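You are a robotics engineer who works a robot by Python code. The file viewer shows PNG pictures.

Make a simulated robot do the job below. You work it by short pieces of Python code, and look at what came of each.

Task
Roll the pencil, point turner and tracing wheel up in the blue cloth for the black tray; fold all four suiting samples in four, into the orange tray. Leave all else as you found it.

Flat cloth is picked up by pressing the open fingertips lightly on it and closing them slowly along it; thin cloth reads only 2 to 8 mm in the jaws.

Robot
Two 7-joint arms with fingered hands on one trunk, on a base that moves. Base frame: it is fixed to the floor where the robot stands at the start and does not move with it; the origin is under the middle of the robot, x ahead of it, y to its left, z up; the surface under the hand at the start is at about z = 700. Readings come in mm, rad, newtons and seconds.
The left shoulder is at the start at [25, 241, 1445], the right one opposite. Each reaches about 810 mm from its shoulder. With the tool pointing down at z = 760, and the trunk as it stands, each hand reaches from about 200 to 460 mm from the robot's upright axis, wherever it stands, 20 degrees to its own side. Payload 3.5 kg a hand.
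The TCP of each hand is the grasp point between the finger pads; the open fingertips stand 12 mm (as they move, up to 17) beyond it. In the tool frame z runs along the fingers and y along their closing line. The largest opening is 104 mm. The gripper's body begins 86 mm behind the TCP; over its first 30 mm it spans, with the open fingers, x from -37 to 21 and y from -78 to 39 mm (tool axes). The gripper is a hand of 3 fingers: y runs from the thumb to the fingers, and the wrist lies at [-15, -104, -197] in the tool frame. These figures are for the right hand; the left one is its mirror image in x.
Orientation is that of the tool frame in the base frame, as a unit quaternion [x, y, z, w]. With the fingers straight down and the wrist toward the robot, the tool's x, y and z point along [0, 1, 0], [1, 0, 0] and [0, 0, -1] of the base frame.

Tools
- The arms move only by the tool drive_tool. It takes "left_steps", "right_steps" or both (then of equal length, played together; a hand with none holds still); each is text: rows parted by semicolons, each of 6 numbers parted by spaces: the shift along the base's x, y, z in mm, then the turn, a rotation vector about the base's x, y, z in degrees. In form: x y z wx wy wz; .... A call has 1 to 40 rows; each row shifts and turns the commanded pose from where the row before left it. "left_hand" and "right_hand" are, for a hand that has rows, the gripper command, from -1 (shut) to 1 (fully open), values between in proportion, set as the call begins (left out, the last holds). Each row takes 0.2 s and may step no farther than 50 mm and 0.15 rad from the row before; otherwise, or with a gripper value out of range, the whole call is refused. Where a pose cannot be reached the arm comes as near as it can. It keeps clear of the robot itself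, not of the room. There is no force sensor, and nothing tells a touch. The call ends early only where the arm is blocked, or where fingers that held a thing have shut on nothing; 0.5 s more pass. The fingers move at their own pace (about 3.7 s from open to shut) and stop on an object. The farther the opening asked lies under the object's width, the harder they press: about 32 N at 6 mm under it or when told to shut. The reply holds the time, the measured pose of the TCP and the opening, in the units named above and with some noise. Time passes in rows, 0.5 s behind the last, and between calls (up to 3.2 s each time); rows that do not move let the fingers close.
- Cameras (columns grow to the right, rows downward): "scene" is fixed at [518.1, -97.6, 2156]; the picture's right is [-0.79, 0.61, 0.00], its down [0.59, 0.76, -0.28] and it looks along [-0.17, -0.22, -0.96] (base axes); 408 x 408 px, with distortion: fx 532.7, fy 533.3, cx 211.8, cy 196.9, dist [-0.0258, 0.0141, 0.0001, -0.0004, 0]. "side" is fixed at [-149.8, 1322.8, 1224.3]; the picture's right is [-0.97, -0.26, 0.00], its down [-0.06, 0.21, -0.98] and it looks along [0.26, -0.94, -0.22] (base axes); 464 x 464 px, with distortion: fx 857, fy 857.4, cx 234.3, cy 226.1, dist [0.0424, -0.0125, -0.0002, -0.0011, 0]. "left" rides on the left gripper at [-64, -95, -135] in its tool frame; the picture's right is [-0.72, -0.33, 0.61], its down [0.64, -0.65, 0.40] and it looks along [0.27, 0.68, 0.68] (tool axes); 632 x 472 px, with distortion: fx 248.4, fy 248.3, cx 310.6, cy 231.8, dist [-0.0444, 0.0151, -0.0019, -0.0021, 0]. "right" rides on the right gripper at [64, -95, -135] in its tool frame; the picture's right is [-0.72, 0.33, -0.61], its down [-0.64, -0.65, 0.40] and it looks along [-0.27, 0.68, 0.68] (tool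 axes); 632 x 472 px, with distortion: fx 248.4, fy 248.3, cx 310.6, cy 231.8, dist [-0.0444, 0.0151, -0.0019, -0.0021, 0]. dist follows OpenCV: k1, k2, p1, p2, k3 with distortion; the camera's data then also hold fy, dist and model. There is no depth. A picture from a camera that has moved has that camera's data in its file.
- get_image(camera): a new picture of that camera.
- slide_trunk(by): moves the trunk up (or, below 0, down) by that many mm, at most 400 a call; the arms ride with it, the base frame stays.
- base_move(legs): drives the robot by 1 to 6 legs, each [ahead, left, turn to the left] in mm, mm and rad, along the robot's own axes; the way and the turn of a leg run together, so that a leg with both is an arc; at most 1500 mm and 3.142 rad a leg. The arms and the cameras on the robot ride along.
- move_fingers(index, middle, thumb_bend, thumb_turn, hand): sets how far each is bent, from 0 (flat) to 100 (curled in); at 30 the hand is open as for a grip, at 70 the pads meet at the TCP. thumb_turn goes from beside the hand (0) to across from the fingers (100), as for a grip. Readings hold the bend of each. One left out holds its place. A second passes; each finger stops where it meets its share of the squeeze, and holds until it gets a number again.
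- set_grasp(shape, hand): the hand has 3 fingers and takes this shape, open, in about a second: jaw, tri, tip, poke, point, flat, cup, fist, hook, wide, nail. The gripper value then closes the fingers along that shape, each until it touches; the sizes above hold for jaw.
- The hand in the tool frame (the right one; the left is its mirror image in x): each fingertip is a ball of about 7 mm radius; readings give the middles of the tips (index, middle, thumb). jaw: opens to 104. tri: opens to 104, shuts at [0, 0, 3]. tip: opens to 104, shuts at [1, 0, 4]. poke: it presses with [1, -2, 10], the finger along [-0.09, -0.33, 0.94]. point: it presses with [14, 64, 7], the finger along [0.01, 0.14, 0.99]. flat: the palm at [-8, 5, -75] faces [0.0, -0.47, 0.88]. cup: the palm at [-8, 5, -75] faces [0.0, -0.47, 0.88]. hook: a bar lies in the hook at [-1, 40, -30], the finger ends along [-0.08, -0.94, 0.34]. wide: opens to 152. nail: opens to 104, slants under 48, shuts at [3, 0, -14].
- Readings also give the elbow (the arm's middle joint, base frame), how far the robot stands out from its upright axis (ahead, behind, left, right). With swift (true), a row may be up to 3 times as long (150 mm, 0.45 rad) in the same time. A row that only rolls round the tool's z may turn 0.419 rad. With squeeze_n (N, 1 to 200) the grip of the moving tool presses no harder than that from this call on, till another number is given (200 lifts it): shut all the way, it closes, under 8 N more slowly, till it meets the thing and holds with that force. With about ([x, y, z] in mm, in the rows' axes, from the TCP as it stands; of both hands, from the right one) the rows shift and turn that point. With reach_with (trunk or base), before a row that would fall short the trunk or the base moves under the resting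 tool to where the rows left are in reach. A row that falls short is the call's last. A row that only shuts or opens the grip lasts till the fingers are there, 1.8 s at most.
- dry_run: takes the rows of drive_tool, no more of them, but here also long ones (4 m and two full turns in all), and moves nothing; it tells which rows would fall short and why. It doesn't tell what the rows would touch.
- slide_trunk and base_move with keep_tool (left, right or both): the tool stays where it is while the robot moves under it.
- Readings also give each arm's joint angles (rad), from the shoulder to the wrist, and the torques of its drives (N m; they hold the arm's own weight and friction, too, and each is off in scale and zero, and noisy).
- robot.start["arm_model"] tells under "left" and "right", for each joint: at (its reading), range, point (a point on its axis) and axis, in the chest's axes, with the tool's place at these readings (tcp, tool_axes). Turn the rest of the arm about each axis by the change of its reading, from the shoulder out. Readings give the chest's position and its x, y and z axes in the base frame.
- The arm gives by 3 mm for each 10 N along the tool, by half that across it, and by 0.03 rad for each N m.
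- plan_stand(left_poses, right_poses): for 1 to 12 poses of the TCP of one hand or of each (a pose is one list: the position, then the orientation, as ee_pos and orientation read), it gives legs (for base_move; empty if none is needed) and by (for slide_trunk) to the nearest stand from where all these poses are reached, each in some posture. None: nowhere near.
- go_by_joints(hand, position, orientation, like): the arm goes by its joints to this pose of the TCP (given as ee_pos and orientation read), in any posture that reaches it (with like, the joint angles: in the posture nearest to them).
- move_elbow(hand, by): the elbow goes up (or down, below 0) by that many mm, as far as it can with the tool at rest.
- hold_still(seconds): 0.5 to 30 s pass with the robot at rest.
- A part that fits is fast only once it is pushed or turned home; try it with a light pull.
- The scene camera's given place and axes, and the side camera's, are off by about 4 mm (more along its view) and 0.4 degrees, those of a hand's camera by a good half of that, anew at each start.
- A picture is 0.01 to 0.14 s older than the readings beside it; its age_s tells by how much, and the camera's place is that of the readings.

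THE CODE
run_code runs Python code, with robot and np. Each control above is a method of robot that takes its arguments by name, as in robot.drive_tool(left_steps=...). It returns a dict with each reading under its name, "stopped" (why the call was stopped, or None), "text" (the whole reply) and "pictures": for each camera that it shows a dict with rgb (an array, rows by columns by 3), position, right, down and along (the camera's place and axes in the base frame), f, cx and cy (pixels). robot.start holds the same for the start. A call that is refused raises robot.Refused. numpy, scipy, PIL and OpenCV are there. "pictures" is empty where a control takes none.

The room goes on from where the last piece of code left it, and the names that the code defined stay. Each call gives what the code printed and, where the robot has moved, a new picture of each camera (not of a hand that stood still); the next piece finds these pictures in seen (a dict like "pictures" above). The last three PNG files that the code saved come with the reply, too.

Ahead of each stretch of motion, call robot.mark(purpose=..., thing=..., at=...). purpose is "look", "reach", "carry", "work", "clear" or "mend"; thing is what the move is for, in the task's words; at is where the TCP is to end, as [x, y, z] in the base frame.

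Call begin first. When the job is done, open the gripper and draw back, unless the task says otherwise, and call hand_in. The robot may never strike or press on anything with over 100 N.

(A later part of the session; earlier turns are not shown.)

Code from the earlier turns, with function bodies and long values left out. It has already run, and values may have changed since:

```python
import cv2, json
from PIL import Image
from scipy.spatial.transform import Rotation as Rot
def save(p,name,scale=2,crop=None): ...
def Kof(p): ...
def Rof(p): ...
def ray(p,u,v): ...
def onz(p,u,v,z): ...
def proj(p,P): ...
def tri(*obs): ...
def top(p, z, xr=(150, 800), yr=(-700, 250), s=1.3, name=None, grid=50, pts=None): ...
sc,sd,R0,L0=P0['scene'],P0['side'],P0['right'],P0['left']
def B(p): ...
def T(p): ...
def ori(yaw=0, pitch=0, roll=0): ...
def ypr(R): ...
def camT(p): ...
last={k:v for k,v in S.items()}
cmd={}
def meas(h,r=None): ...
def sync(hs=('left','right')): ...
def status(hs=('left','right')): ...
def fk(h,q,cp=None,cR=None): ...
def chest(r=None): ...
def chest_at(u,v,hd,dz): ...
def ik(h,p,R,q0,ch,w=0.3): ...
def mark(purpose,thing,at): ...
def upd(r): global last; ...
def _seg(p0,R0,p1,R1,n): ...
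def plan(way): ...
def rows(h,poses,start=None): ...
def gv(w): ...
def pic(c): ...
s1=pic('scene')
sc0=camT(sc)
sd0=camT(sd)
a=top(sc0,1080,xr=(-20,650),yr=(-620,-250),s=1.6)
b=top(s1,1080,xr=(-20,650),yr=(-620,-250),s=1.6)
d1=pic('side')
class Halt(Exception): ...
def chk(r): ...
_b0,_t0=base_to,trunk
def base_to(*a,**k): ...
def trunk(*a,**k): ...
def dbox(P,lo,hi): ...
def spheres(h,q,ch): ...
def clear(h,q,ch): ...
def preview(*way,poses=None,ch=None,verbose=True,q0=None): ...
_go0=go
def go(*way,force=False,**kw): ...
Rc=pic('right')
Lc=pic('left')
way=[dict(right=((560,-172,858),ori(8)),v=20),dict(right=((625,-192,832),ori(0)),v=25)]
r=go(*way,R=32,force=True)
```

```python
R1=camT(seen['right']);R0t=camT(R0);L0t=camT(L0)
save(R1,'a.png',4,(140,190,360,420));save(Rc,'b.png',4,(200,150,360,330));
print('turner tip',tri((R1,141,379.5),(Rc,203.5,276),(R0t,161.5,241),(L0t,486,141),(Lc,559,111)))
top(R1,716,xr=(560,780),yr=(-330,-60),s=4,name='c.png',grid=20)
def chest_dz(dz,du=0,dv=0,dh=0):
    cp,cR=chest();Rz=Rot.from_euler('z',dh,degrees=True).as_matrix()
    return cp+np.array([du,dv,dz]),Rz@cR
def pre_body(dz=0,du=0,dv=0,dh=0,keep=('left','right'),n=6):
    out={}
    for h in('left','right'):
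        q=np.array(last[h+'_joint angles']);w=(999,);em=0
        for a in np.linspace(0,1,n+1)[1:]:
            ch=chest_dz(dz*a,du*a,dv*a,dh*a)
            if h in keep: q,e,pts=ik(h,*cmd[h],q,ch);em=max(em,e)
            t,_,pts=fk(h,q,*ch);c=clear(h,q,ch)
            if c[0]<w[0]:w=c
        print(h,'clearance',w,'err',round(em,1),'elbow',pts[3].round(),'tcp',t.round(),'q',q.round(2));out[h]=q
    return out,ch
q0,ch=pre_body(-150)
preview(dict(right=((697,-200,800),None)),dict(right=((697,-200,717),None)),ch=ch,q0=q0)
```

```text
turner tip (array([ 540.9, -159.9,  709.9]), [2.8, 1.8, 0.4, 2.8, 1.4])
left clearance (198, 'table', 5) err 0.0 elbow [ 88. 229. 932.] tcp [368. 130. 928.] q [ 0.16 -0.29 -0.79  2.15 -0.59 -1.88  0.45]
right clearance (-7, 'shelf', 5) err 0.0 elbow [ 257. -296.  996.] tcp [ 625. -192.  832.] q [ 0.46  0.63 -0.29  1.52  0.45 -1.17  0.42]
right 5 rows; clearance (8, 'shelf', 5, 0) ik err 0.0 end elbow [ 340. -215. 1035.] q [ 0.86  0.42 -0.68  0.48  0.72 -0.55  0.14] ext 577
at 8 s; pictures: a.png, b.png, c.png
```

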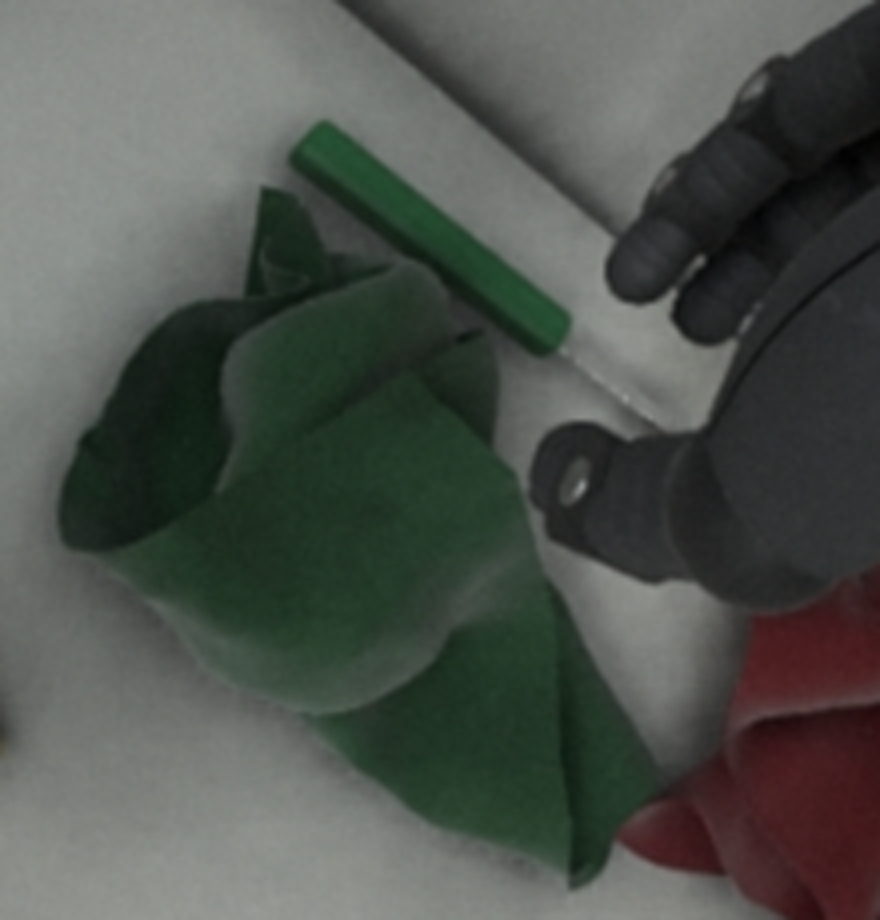

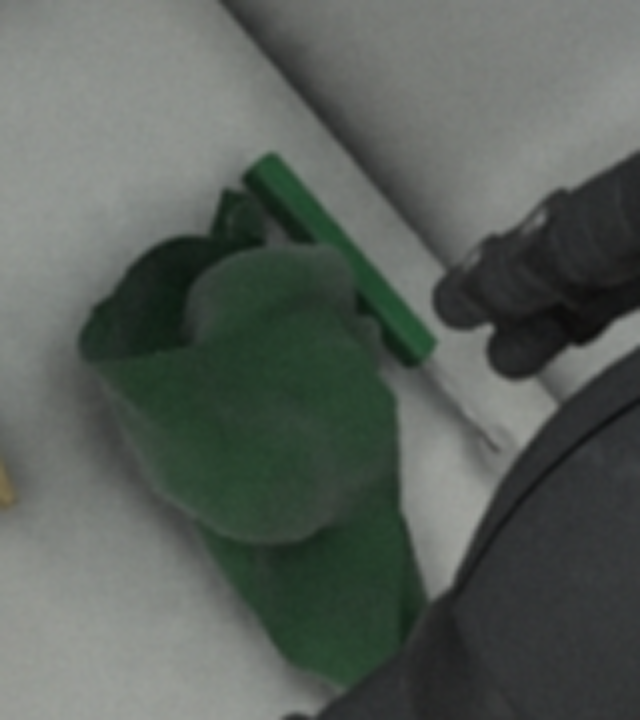

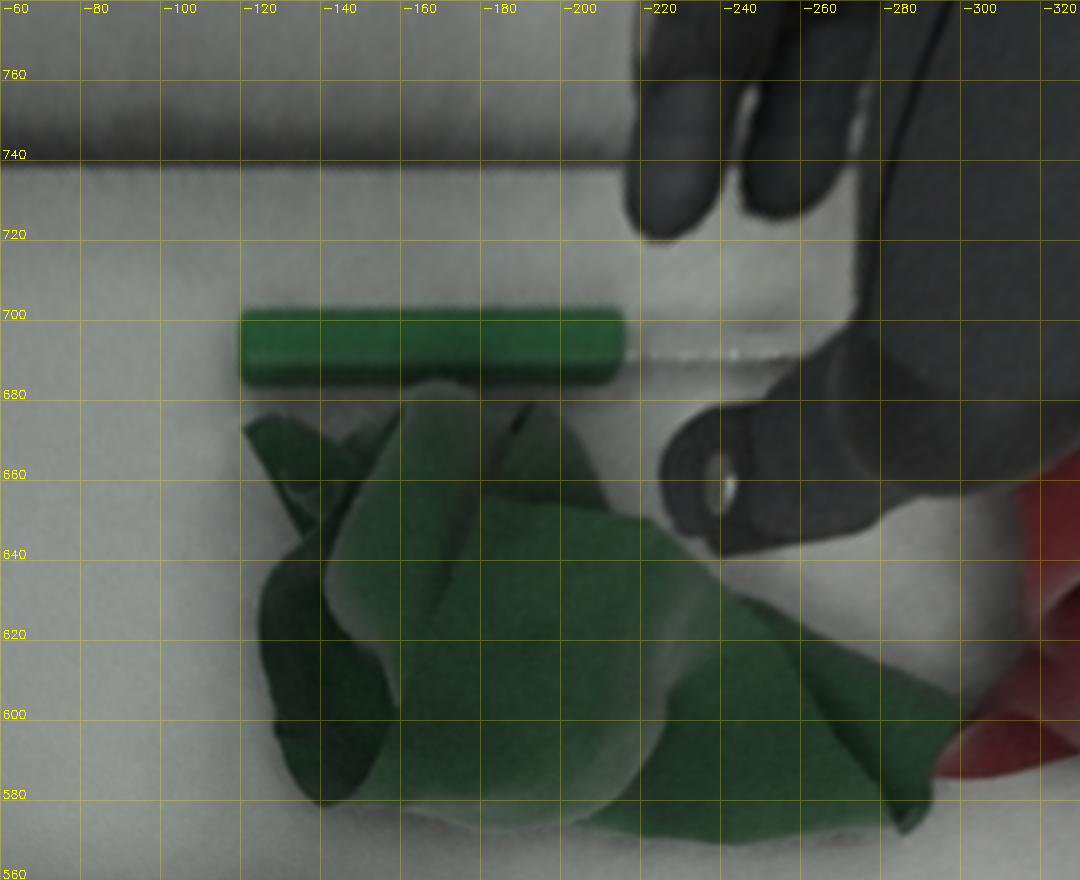

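```python
q0,ch=pre_body(-70)
way=[dict(right=((692,-201,800),ori(0)),v=30)]
preview(*way,ch=ch,q0=q0)
trunk(-70,'both');status(['right']);print(clear('right',last['right_joint angles'],chest()))
go(*way);status(['right']);print(last['right_fingertips'])
q0,ch=pre_body(-80)
preview(dict(right=((694,-201,715),None)),ch=ch,q0=q0)
```

```text
left clearance (281, 'table', 5) err 0.0 elbow [ 120.  336. 1007.] tcp [368. 130. 928.] q [ 0.34  0.06 -1.04  2.02 -0.26 -1.79  0.96]
right clearance (20, 'shelf', 5) err 0.0 elbow [ 246. -260. 1049.] tcp [ 625. -192.  832.] q [ 0.4   0.48 -0.22  1.3   0.35 -0.97  0.3 ]
right 3 rows; clearance (25, 'wall', 14, 2) ik err 0.0 end elbow [ 326. -212. 1096.] q [ 0.76  0.37 -0.31  0.6   0.46 -0.65  0.06] ext 571
right pos [ 625.7 -194.   831.5] ypr [ 0.2 -0.   0. ] err [0. 0. 0.] w 30.5 elbow [ 249. -269. 1048.] q [ 0.39  0.52 -0.23  1.35  0.37 -0.97  0.32]
t 10.2 base [24. 81.] 10.6 chest [  50.   85. 1292.] stopped None
(11, 'shelf', 5)
right pos [ 692.7 -199.9  799.9] ypr [ 0.3 -0.1  0.1] err [ 0.7  1.1 -0.1] w 30.5 elbow [ 323. -220. 1084.] q [ 0.72  0.4  -0.3   0.73  0.45 -0.7   0.1 ]
t 11.2 base [24. 81.] 10.6 chest [  50.   85. 1292.] stopped None
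[[5.4, 23.1, 4.5], [-10.4, 23.3, 3.4], [0.3, -23.9, 2.5]]
left clearance (188, 'table', 5) err 0.0 elbow [131. 276. 930.] tcp [369. 130. 929.] q [ 0.33 -0.15 -0.91  2.17 -0.43 -2.01  0.66]
right clearance (25, 'wall', 14) err 0.0 elbow [ 309. -247. 1002.] tcp [ 692. -201.  800.] q [ 0.67  0.48 -0.24  1.1   0.42 -1.01  0.19]
right 3 rows; clearance (23, 'wall', 14, 2) ik err 0.0 end elbow [ 326. -218. 1006.] q [ 0.74  0.39 -0.32  0.68  0.46 -0.67  0.09] ext 566
at 11 s; pictures: scene, right, side
```

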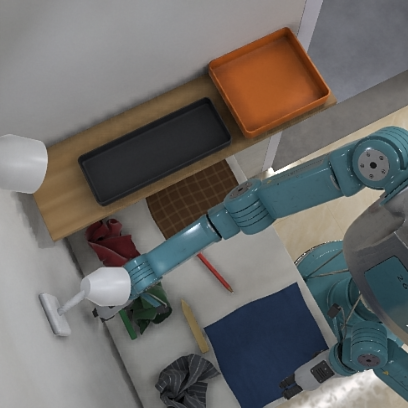

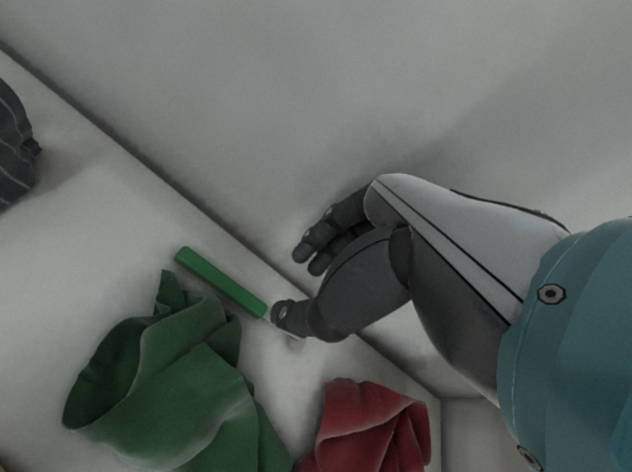

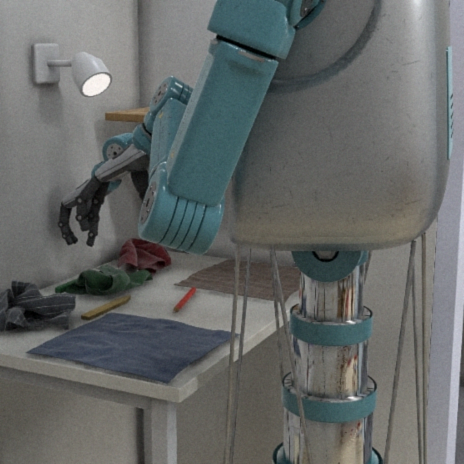

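```python
R2=camT(seen['right'])
def tips(h):
    p,R=meas(h);return np.array([p+R.apply(t) for t in last[h+'_fingertips']])
def show(p,name,scale=2,crop=None,pts=None,gain=1.0,ticks=True):
    im=p['rgb'];x0,y0=(crop[0],crop[1]) if crop else (0,0)
    if crop: im=im[crop[1]:crop[3],crop[0]:crop[2]]
    if gain!=1: im=(255*np.clip(im/255.*gain,0,1)**0.8).astype(np.uint8)
    im=np.ascontiguousarray(cv2.resize(im,None,fx=scale,fy=scale,interpolation=cv2.INTER_CUBIC))
    if pts is not None:
        for uv in proj(p,pts): cv2.circle(im,(int(round((uv[0]-x0+.5)*scale)),int(round((uv[1]-y0+.5)*scale))),3,(255,0,255),-1)
    if ticks:
        st=20 if scale>=3 else 50
        for x in range(-(-x0//st)*st,x0+im.shape[1]//int(scale),st):
            c=int((x-x0+.5)*scale);cv2.line(im,(c,0),(c,8),(255,255,0),1);cv2.putText(im,str(x),(c+2,18),0,0.4,(255,255,0),1)
        for y in range(-(-y0//st)*st,y0+im.shape[0]//int(scale),st):
            c=int((y-y0+.5)*scale);cv2.line(im,(0,c),(8,c),(255,255,0),1);cv2.putText(im,str(y),(10,c+4),0,0.4,(255,255,0),1)
    if name: Image.fromarray(im).save(name)
    return im
show(R2,'a.png',5,(150,200,370,380),tips('right'),1.3)
top(R2,716,xr=(600,780),yr=(-300,-80),s=4,name='b.png',grid=20)
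print('handle end',tri((R2,181.5,251.5),(R1,217.5,225),(Rc,265,191.5)),'neck',tri((R2,264,312),(R1,279.5,274),(Rc,306.5,238)))
trunk(-80,'right');status()
```

```text
handle end (array([ 702.6, -121.9,  702.5]), [0.1, 0.3, 0.2]) neck (array([ 699.9, -218.1,  707.6]), [0.5, 0.5, 0.1])
left pos [368.7 129.5 848.5] ypr [10.2 -0.2 -0. ] err [0. 0. 0.] w 103.7 elbow [144. 347. 923.] q [ 0.42  0.09 -1.13  2.1  -0.29 -1.86  1.02]
right pos [ 691.8 -200.8  799.8] ypr [-0.3 -0.1  0.1] err [0. 0. 0.] w 30.5 elbow [ 311. -259.  993.] q [ 0.64  0.53 -0.25  1.23  0.43 -1.04  0.25]
t 12.9 base [24. 81.] 10.6 chest [  70.   89. 1211.] stopped None
at 13 s; pictures: scene, left, side, a.png, b.png
```

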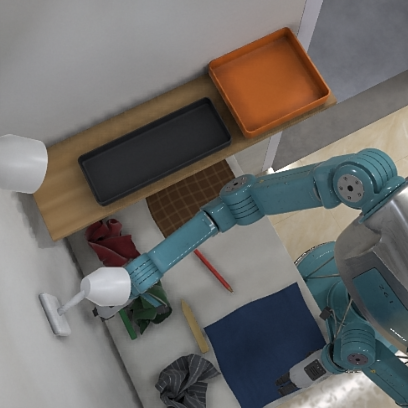

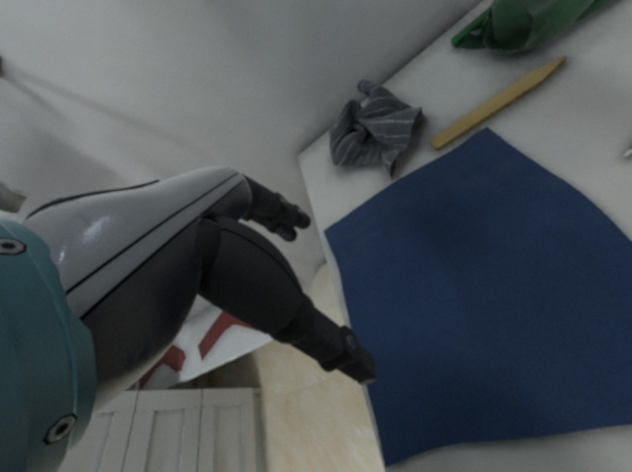

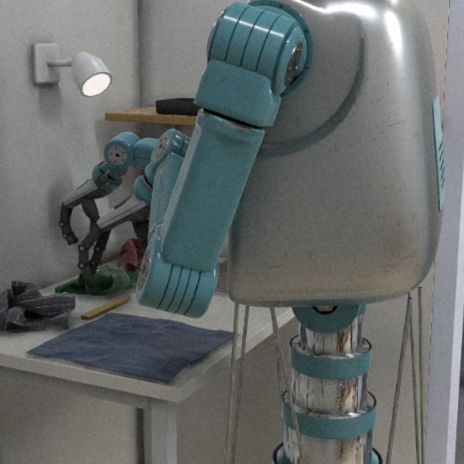

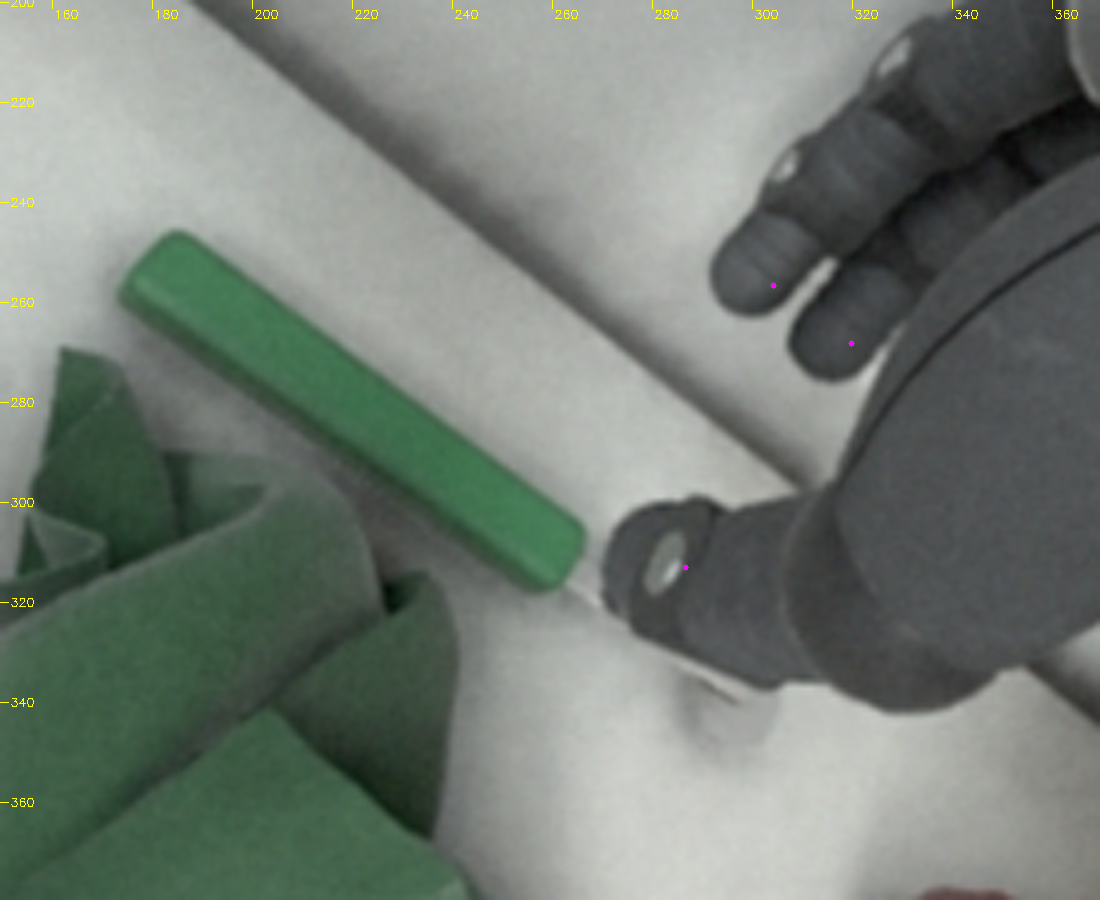

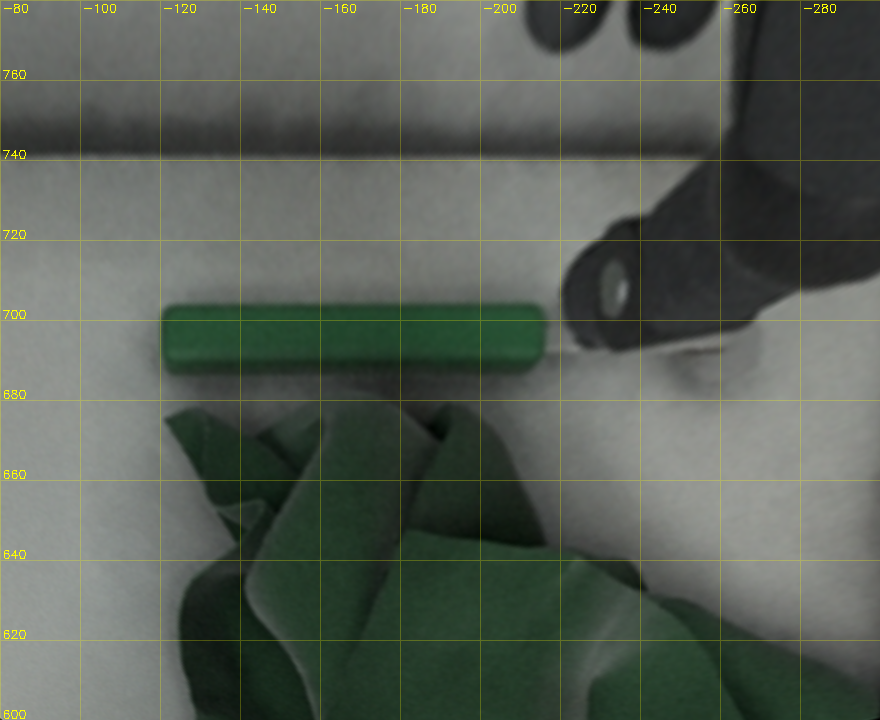

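```python
CORR={'right':(-3.5,-2.7),'left':(0,0),'scene':(0,0),'side':(0,0)}
def cam(c,p):
    q=camT(p);q['cx']+=CORR[c][0];q['cy']+=CORR[c][1];return q
def pic(c): return cam(c,robot.get_image(camera=c)['pictures'][c])
def tq(h): return np.array(last[h+'_joint torques'])
go(dict(right=((697,-201,745),ori(0)),v=25),dict(right=((697,-201,720),None),v=10))
print(meas('right')[0].round(1),tq('right'),last['right_fingertips'])
for z in (717,714):
    go(dict(right=((697,-201,z),None)))
    print(z,meas('right')[0].round(1),tq('right'),last['right_fingertips'])
    if meas('right')[0][2]>z+1.2: break
p=pic('right');show(p,'a.png',5,(190,190,400,380),tips('right'),1.3)
```

```text
[ 697.2 -200.9  719.3] [12.25  5.87  2.61  5.77  0.17  0.38  0.21] [[5.4, 23.1, 4.5], [-10.4, 23.3, 3.4], [0.3, -23.9, 2.5]]
717 [ 697.3 -200.7  716.4] [12.36  5.55  2.45  5.57  0.18  0.47  0.13] [[5.4, 23.1, 4.5], [-10.4, 23.3, 3.4], [0.3, -23.9, 2.5]]
714 [ 697.5 -200.5  714.1] [11.67  5.46  2.27  5.54  0.21  0.27  0.17] [[5.4, 23.1, 4.5], [-10.4, 23.3, 3.4], [0.3, -23.9, 2.5]]
at 16 s; pictures: scene, right, side, a.png
```

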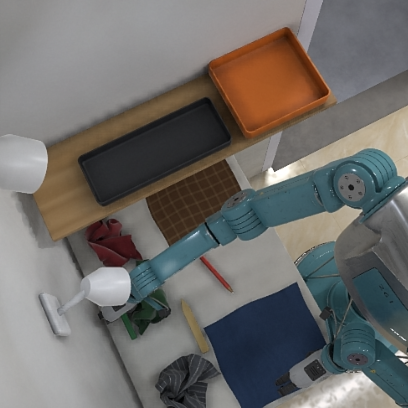

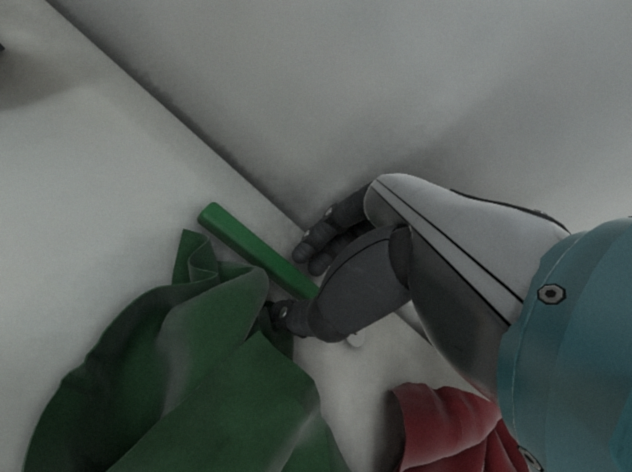

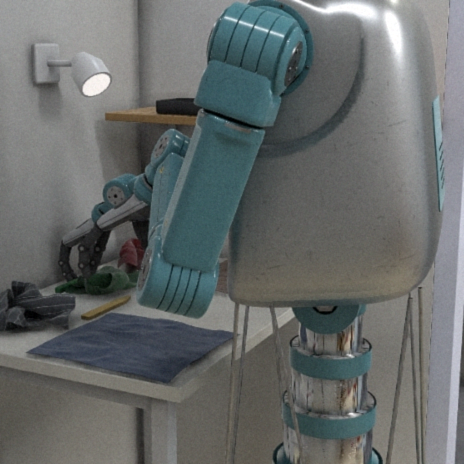

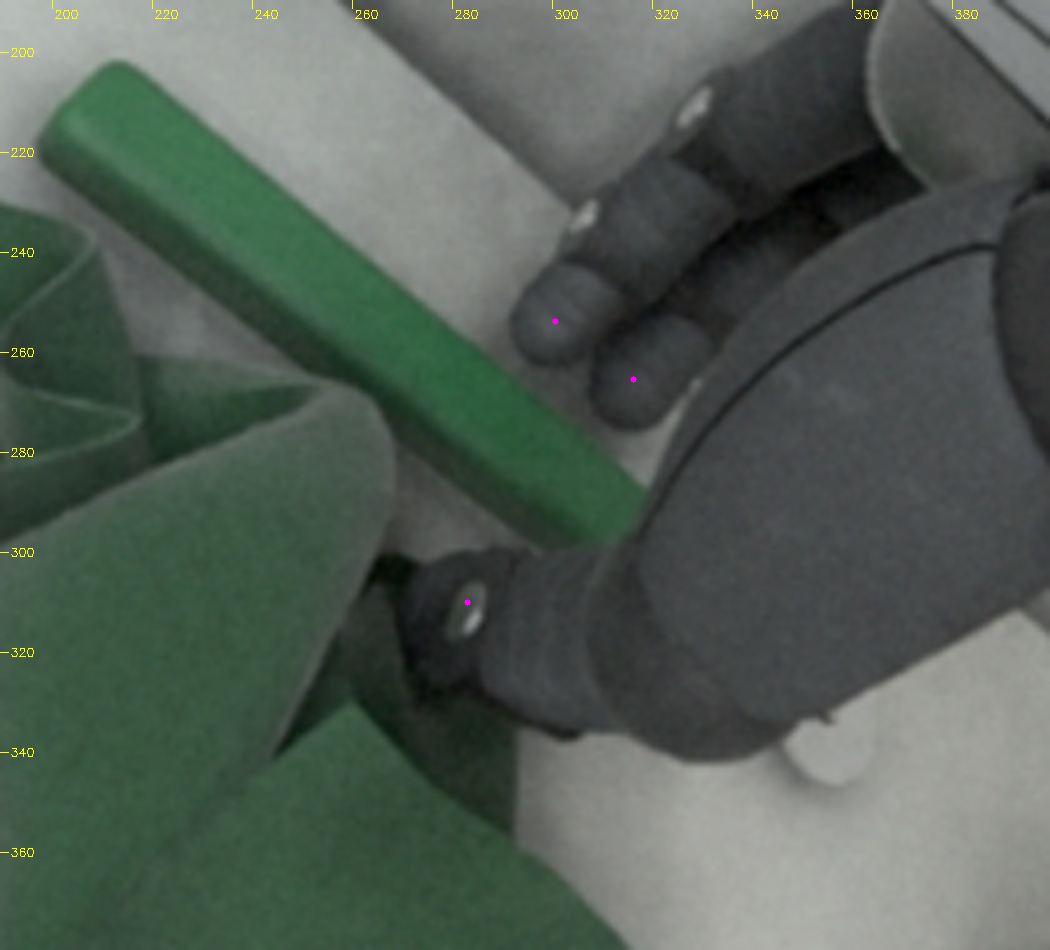

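```python
go(dict(right=((698,-202,714.5),None),n=5),R=0,squeeze_n=12)
print(meas('right')[0].round(1),tq('right'),last['right_fingertips'],last['right_width'])
mark('carry','tracing wheel',[330,45,722])
go(dict(right=((698,-202,745),None),v=10))
print(meas('right')[0].round(1),tq('right'),last['right_fingertips'],last['right_width'])
p=pic('right');show(p,'a.png',4,(170,170,420,400),tips('right'),1.3)
```

```text
[ 698.1 -201.2  714.1] [12.21  5.46  2.25  5.4   0.15  0.38  0.19] [[5.9, 11.4, 4.2], [-10.9, 11.1, 2.9], [-0.1, -15.0, 3.1]] 10.0
[ 698.6 -201.3  744.6] [11.58  6.69  2.94  5.98  0.2   0.32  0.26] [[5.9, 11.4, 4.2], [-10.9, 11.1, 2.9], [-0.1, -15.0, 3.1]] 10.0
at 19 s; pictures: scene, right, side, a.png
```

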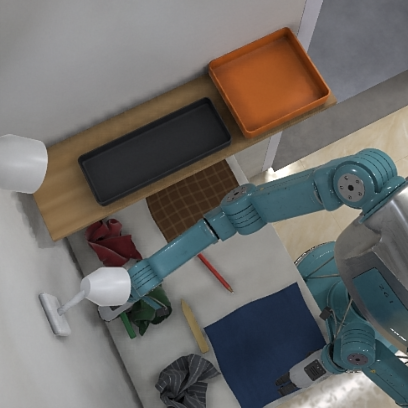

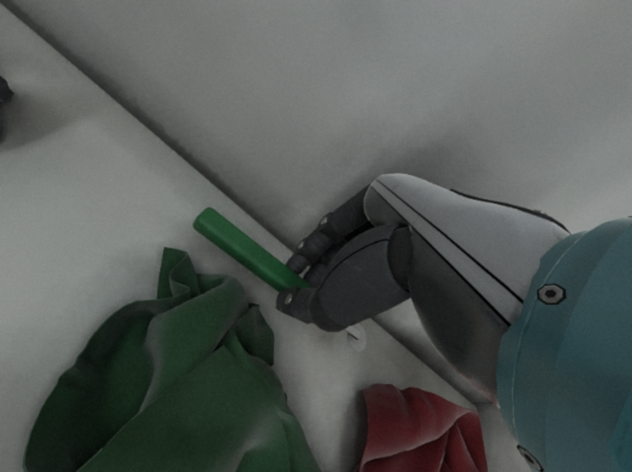

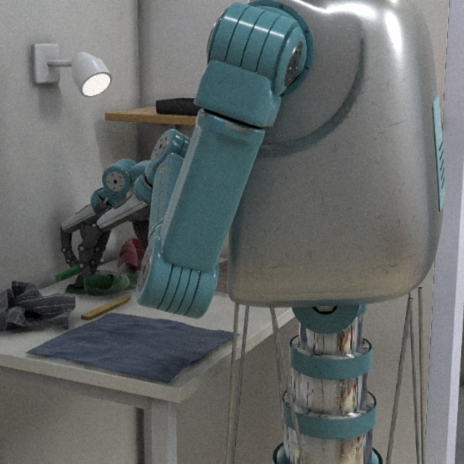

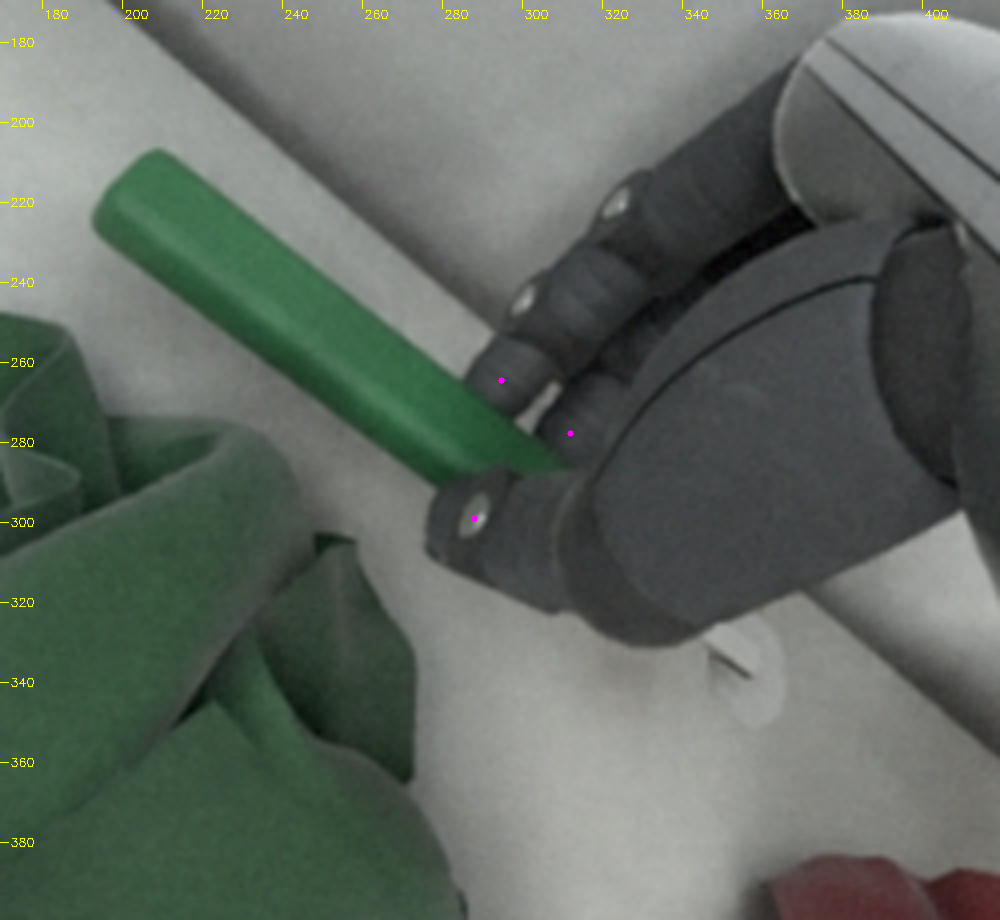

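```python
way=[dict(right=((692,-195,795),None),left=((372,160,870),ori(5)),v=30),dict(right=((640,-120,800),None),left=((385,250,890),ori(0)),v=40)]
preview(*way)
go(*way);status()
base_to(-12,140);status()
q0,ch=pre_body(120,keep=('right',))
preview(dict(right=((420,20,790),ori(0))),dict(right=((325,62,760),ori(0))),dict(right=((325,62,718),ori(0))),ch=ch,q0=q0)
```

```text
left 5 rows; clearance (216, 'table', 14, 0) ik err 0.0 end elbow [119. 436. 935.] q [ 0.37  0.37 -0.72  2.37  0.08 -1.76  0.67] ext 272
right 5 rows; clearance (22, 'wall', 14, 0) ik err 0.0 end elbow [ 283. -252.  969.] q [ 0.52  0.49 -0.36  1.55  0.27 -1.19  0.52] ext 456
left pos [385.1 249.7 890.4] ypr [-0.2  0.1 -0.2] err [ 0.1 -0.3  0.4] w 103.7 elbow [132. 458. 949.] q [ 0.45  0.45 -0.8   2.37  0.14 -1.74  0.78]
right pos [ 639.9 -119.6  799.1] ypr [0.1 0.2 0. ] err [-0.1  0.4 -0.9] w 10.0 elbow [ 278. -239.  961.] q [ 0.49  0.44 -0.29  1.54  0.24 -1.2   0.46]
t 20.4 base [24. 81.] 10.6 chest [  69.   89. 1212.] stopped None
left pos [347.7 310.9 890.1] ypr [ 0.2  0.1 -0.2] err [0. 0. 0.] w 103.7 elbow [ 95. 519. 949.] q [ 0.45  0.45 -0.8   2.37  0.13 -1.74  0.78]
right pos [604.  -58.1 800. ] ypr [ 0.3 -0.   0. ] err [0. 0. 0.] w 10.0 elbow [ 242. -179.  962.] q [ 0.5   0.44 -0.29  1.54  0.24 -1.2   0.45]
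t 21.7 base [-13. 140.] 10.4 chest [  32.  149. 1212.] stopped None
left clearance (289, 'table', 14) err 0 elbow [  94.  519. 1069.] tcp [ 348.  311. 1010.] q [ 0.45  0.45 -0.8   2.37  0.13 -1.74  0.78]
right clearance (91, 'lamp', 11) err 0.0 elbow [ 239. -145. 1070.] tcp [604. -58. 800.] q [ 0.49  0.32 -0.32  1.11  0.15 -0.8   0.43]
right 11 rows; clearance (75, 'table', 14, 10) ik err 0.0 end elbow [  76. -160. 1037.] q [-0.06  0.3  -0.78  1.57 -0.57 -0.94  1.3 ] ext 452
at 22 s; pictures: scene, right, left, side
```

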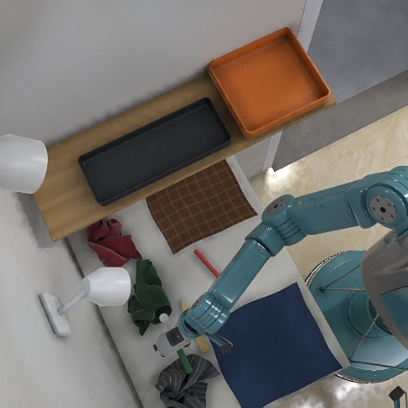

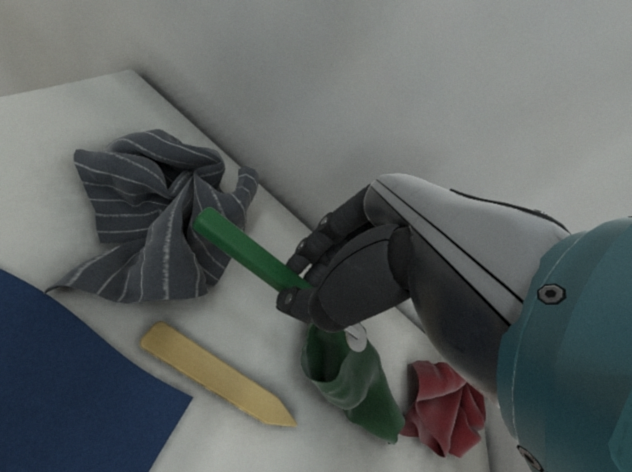

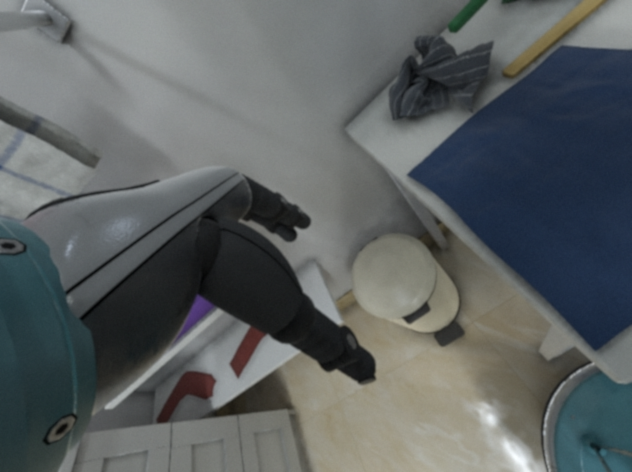

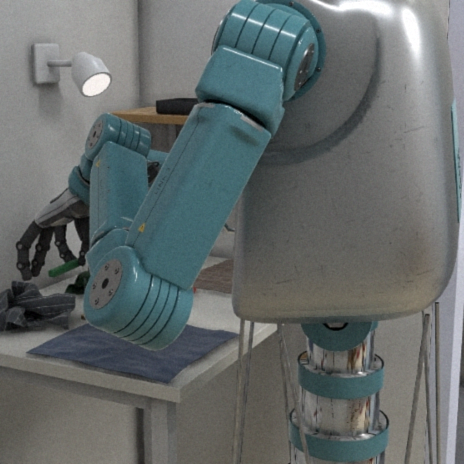

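```python
R3=cam('right',seen['right'])
mark('carry','tracing wheel',[325,62,719])
trunk(110,'both')
go(dict(right=((480,-10,795),ori(0)),v=45),dict(right=((345,55,770),ori(0)),v=45),dict(right=((325,62,740),ori(0)),v=20),dict(right=((325,62,720),ori(0)),v=8));status()
print(tq('right'),last['right_fingertips'])
p=pic('right');show(p,'a.png',4,(170,170,420,400),tips('right'),1.5)
top(R3,708,xr=(480,760),yr=(-250,150),s=3,name='b.png',grid=20)
```

```text
left pos [347.7 310.9 889.8] ypr [ 0.2  0.1 -0.2] err [0.2 0.  0.7] w 103.7 elbow [  41.  518. 1055.] q [ 0.28  0.48 -0.88  2.04  0.02 -1.32  0.82]
right pos [324.7  61.4 720.5] ypr [-0.2  0.2 -0.1] err [-0.3 -0.6  0.5] w 10.0 elbow [  47. -145. 1024.] q [-0.14  0.23 -0.65  1.57 -0.55 -0.92  1.14]
t 26.7 base [-13. 140.] 10.4 chest [   8.  145. 1322.] stopped None
[ 2.76  0.9   1.    6.09 -0.15  0.1   0.1 ] [[5.9, 11.4, 4.2], [-10.9, 11.1, 2.9], [-0.1, -15.0, 3.1]]
at 27 s; pictures: scene, right, side, a.png, b.png
```

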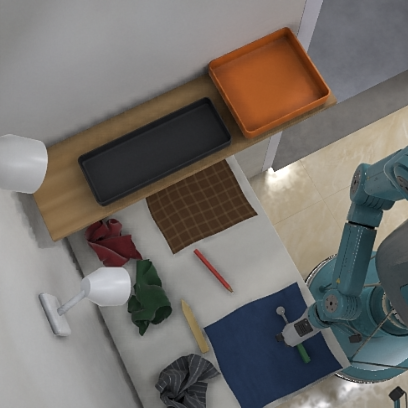

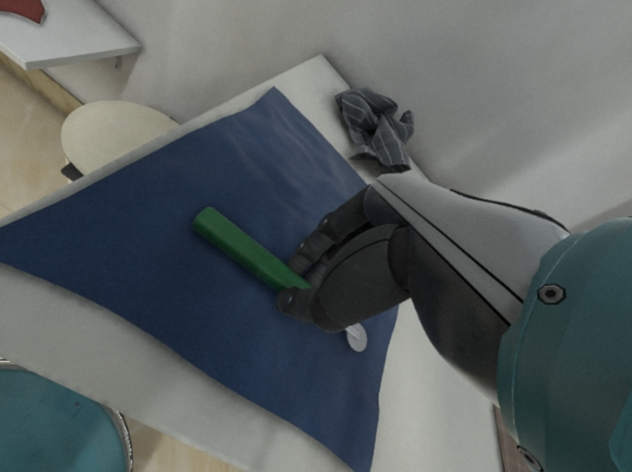

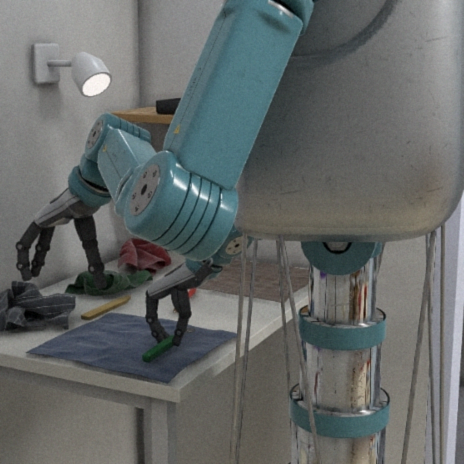

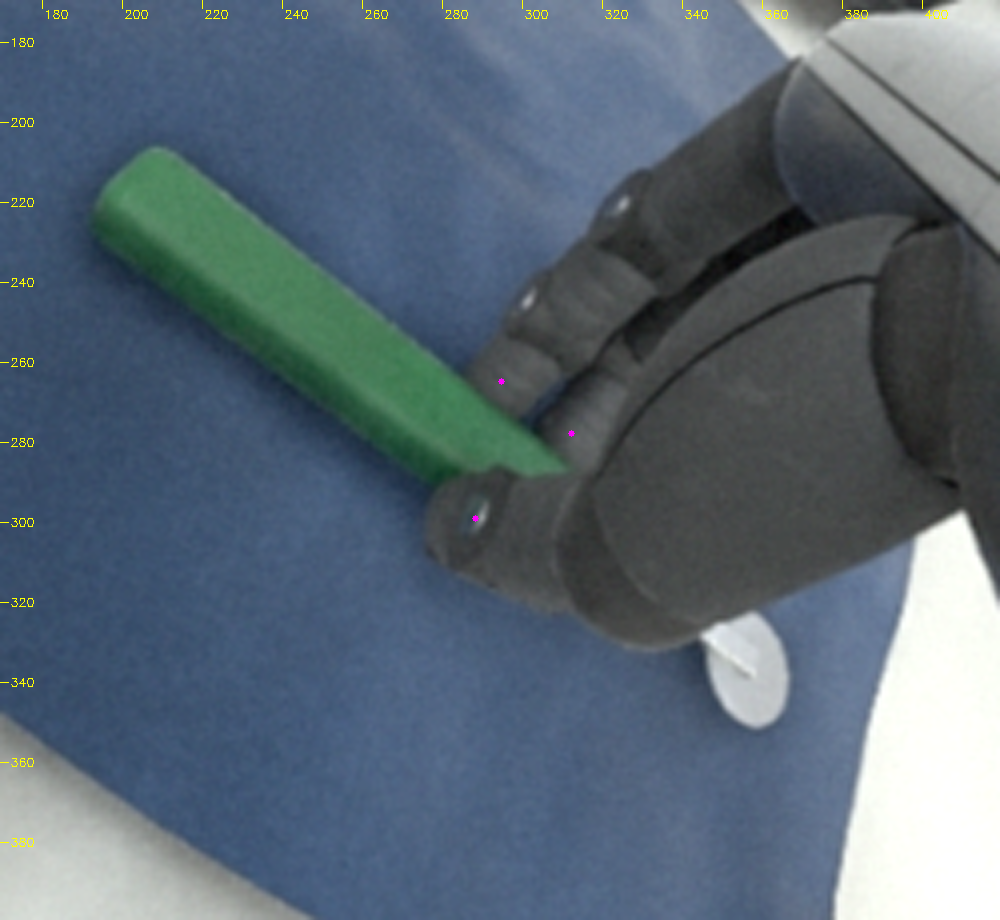

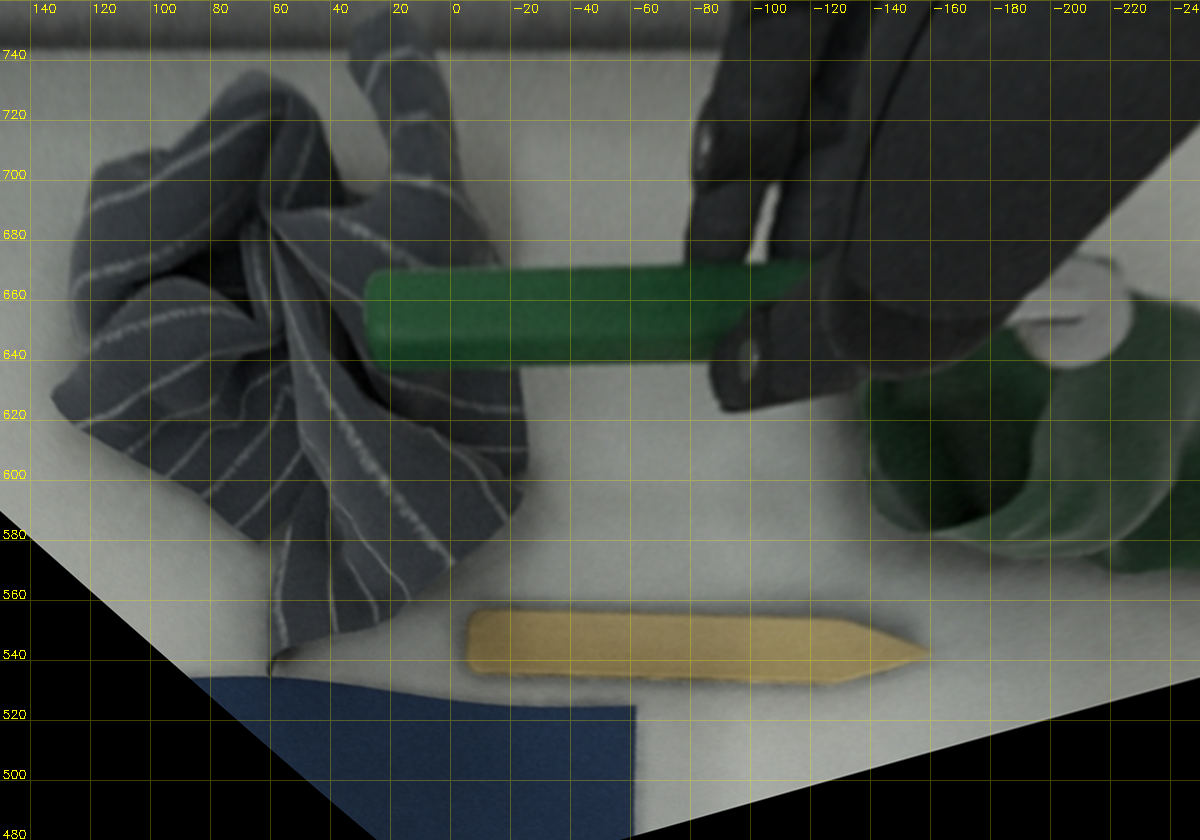

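```python
go(dict(right=((325,62,718),None),n=3),R=28,squeeze_n=200)
mark('reach','pencil',[430,-182,713])
way=[dict(right=((325,62,755),None),v=20),dict(right=((400,-120,780),ori(12)),v=45),dict(right=((429,-182,755),ori(15.5)),v=30)]
preview(*way,dict(right=((429,-182,712),None)))
go(*way);status(['right'])
p=pic('right');top(p,707,xr=(360,500),yr=(-280,-80),s=5,name='a.png',grid=20);show(p,'b.png',2,None,tips('right'),1.3)
```

```text
right 12 rows; clearance (2, 'otray', 5, 9) ik err 0.0 end elbow [ 117. -269. 1082.] q [-0.01  0.7  -0.43  1.24  0.7  -0.33  0.05] ext 506
Traceback (most recent call last):
  File "code16", line 6, in <module>
    go(*way);status(['right'])
    ~~^^^^^^
  File "code7", line 42, in go
    if w[0]<8 or e>6: raise Halt(f'precheck {h} {w} {e}')
                      ^^^^^^^^^^^^^^^^^^^^^^^^^^^^^^^^^^^
Halt: precheck right (2, 'otray', 5, 9) 5.4782748377717034e-05
at 28 s; pictures: scene, right, side
```

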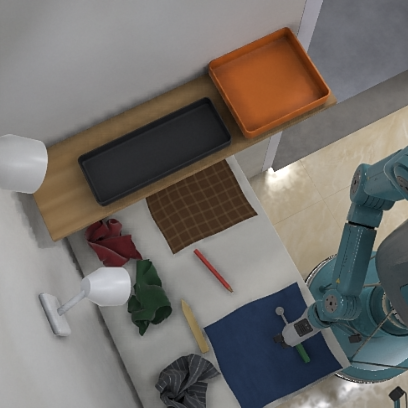

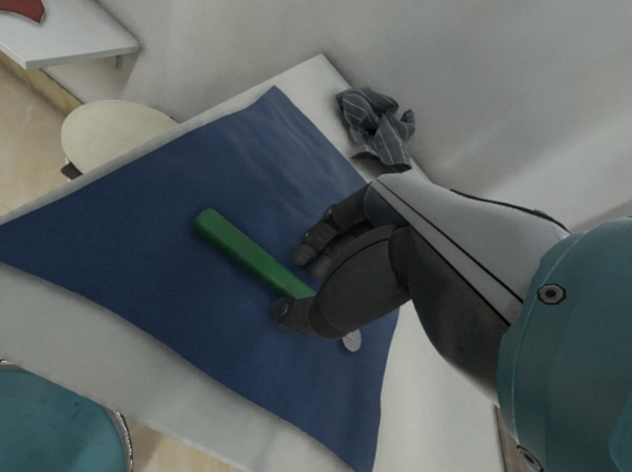

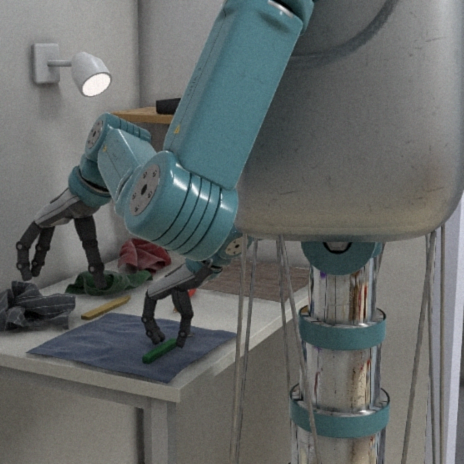

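```python
way=[dict(right=((325,62,748),None),v=20),dict(right=((410,-115,755),ori(12)),v=45)]
preview(*way)
go(*way);status(['right'])
preview(dict(right=((429,-182,745),ori(15.5)),v=30),dict(right=((429,-182,712),None)))
p=pic('right');top(p,707,xr=(360,500),yr=(-280,-80),s=5,name='a.png',grid=20)
```

```text
right 7 rows; clearance (23, 'shelf', 5, 6) ik err 0.0 end elbow [  81. -259. 1071.] q [-0.14  0.63 -0.34  1.61  0.24 -0.62  0.48] ext 444
right pos [ 410.7 -116.5  756.2] ypr [11.9  0.2 -0. ] err [ 0.7 -1.5  1.2] w 27.3 elbow [ 113. -287. 1097.] q [-0.04  0.79 -0.59  1.61  0.13 -0.58  0.82]
t 30.2 base [-13. 140.] 10.4 chest [   8.  145. 1322.] stopped None
right 4 rows; clearance (-9, 'otray', 5, 2) ik err 0.0 end elbow [ 131. -281. 1095.] q [ 0.05  0.78 -0.6   1.24  0.59 -0.28  0.31] ext 506
at 30 s; pictures: scene, right, side, a.png
```

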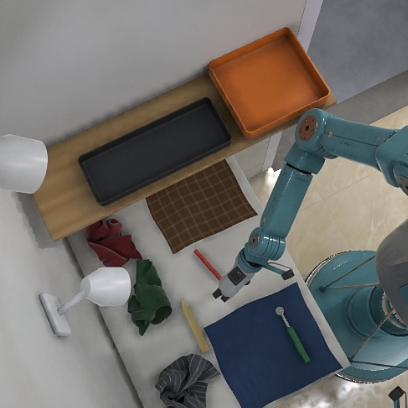

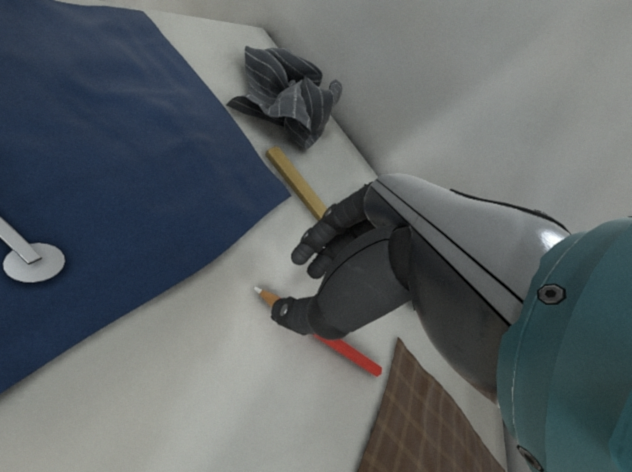

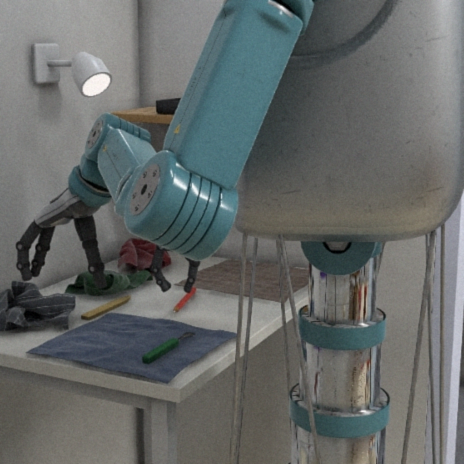

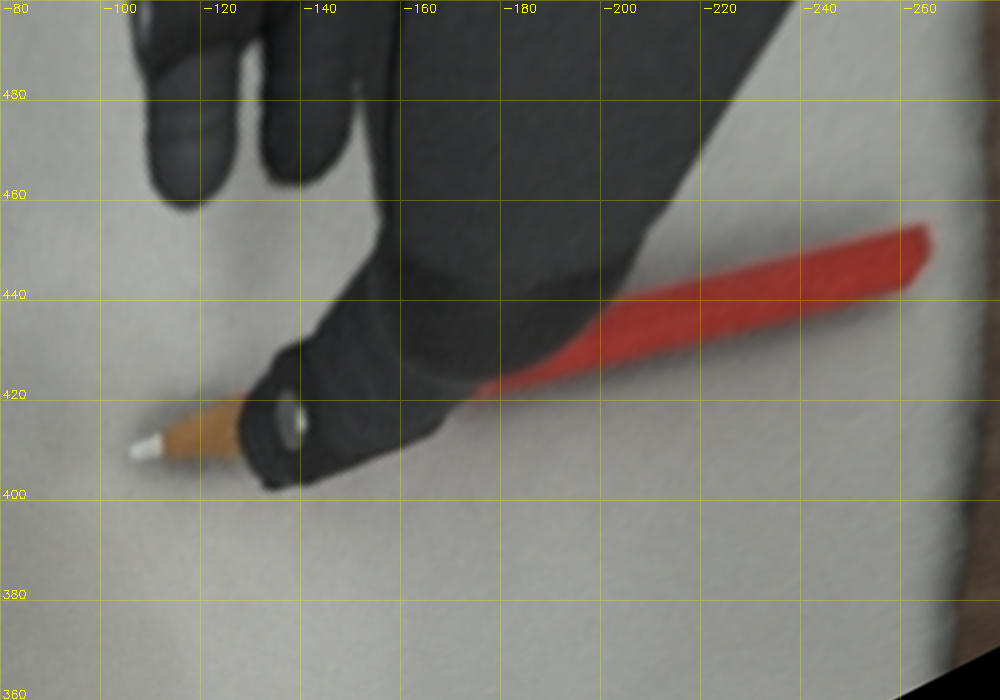

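```python
trunk(55,'both');status(['right'])
way=[dict(right=((429.5,-184,740),ori(14.1)),v=30),dict(right=((429.5,-184,714),None),v=10)]
preview(*way)
go(*way);status(['right']);print(tq('right'),last['right_fingertips'])
for z in (711.5,709):
    go(dict(right=((429.5,-184,z),None)))
    print(z,meas('right')[0].round(1),tq('right'),last['right_fingertips'])
    if meas('right')[0][2]>z+1.0: break
p=pic('right');show(p,'a.png',4,(170,170,420,400),tips('right'),1.3)
```

```text
right pos [ 410.3 -115.1  755.3] ypr [11.9  0.2 -0.1] err [0. 0. 0.] w 27.3 elbow [ 118. -254. 1127.] q [ 0.03  0.66 -0.65  1.32  0.07 -0.42  0.8 ]
t 31.8 base [-13. 140.] 10.4 chest [   0.  143. 1377.] stopped None
right 6 rows; clearance (38, 'otray', 5, 1) ik err 0.0 end elbow [ 168. -244. 1137.] q [ 0.27  0.68 -0.96  0.84  0.58 -0.04  0.48] ext 553
right pos [ 429.9 -184.1  713.9] ypr [14.2 -0.1  0.2] err [ 0.4 -0.1 -0.1] w 27.3 elbow [ 172. -244. 1139.] q [ 0.29  0.69 -1.01  0.83  0.39 -0.02  0.7 ]
t 33.3 base [-13. 140.] 10.4 chest [   0.  143. 1377.] stopped None
[6.65 7.5  3.   2.34 0.2  0.18 0.2 ] [[5.8, 19.8, 3.6], [-11.3, 21.2, 5.0], [-0.3, -22.2, 3.5]]
711.5 [ 428.9 -184.8  712.2] [6.35 6.69 2.16 2.05 0.27 0.06 0.23] [[5.8, 19.8, 3.6], [-11.3, 21.2, 5.0], [-0.4, -23.4, 3.2]]
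709 [ 429.3 -184.5  711.6] [ 4.48  6.79  1.43  2.47  0.21 -0.17  0.2 ] [[5.8, 19.8, 3.6], [-11.3, 21.2, 5.0], [-0.4, -23.4, 3.2]]
at 34 s; pictures: scene, right, side, a.png
```

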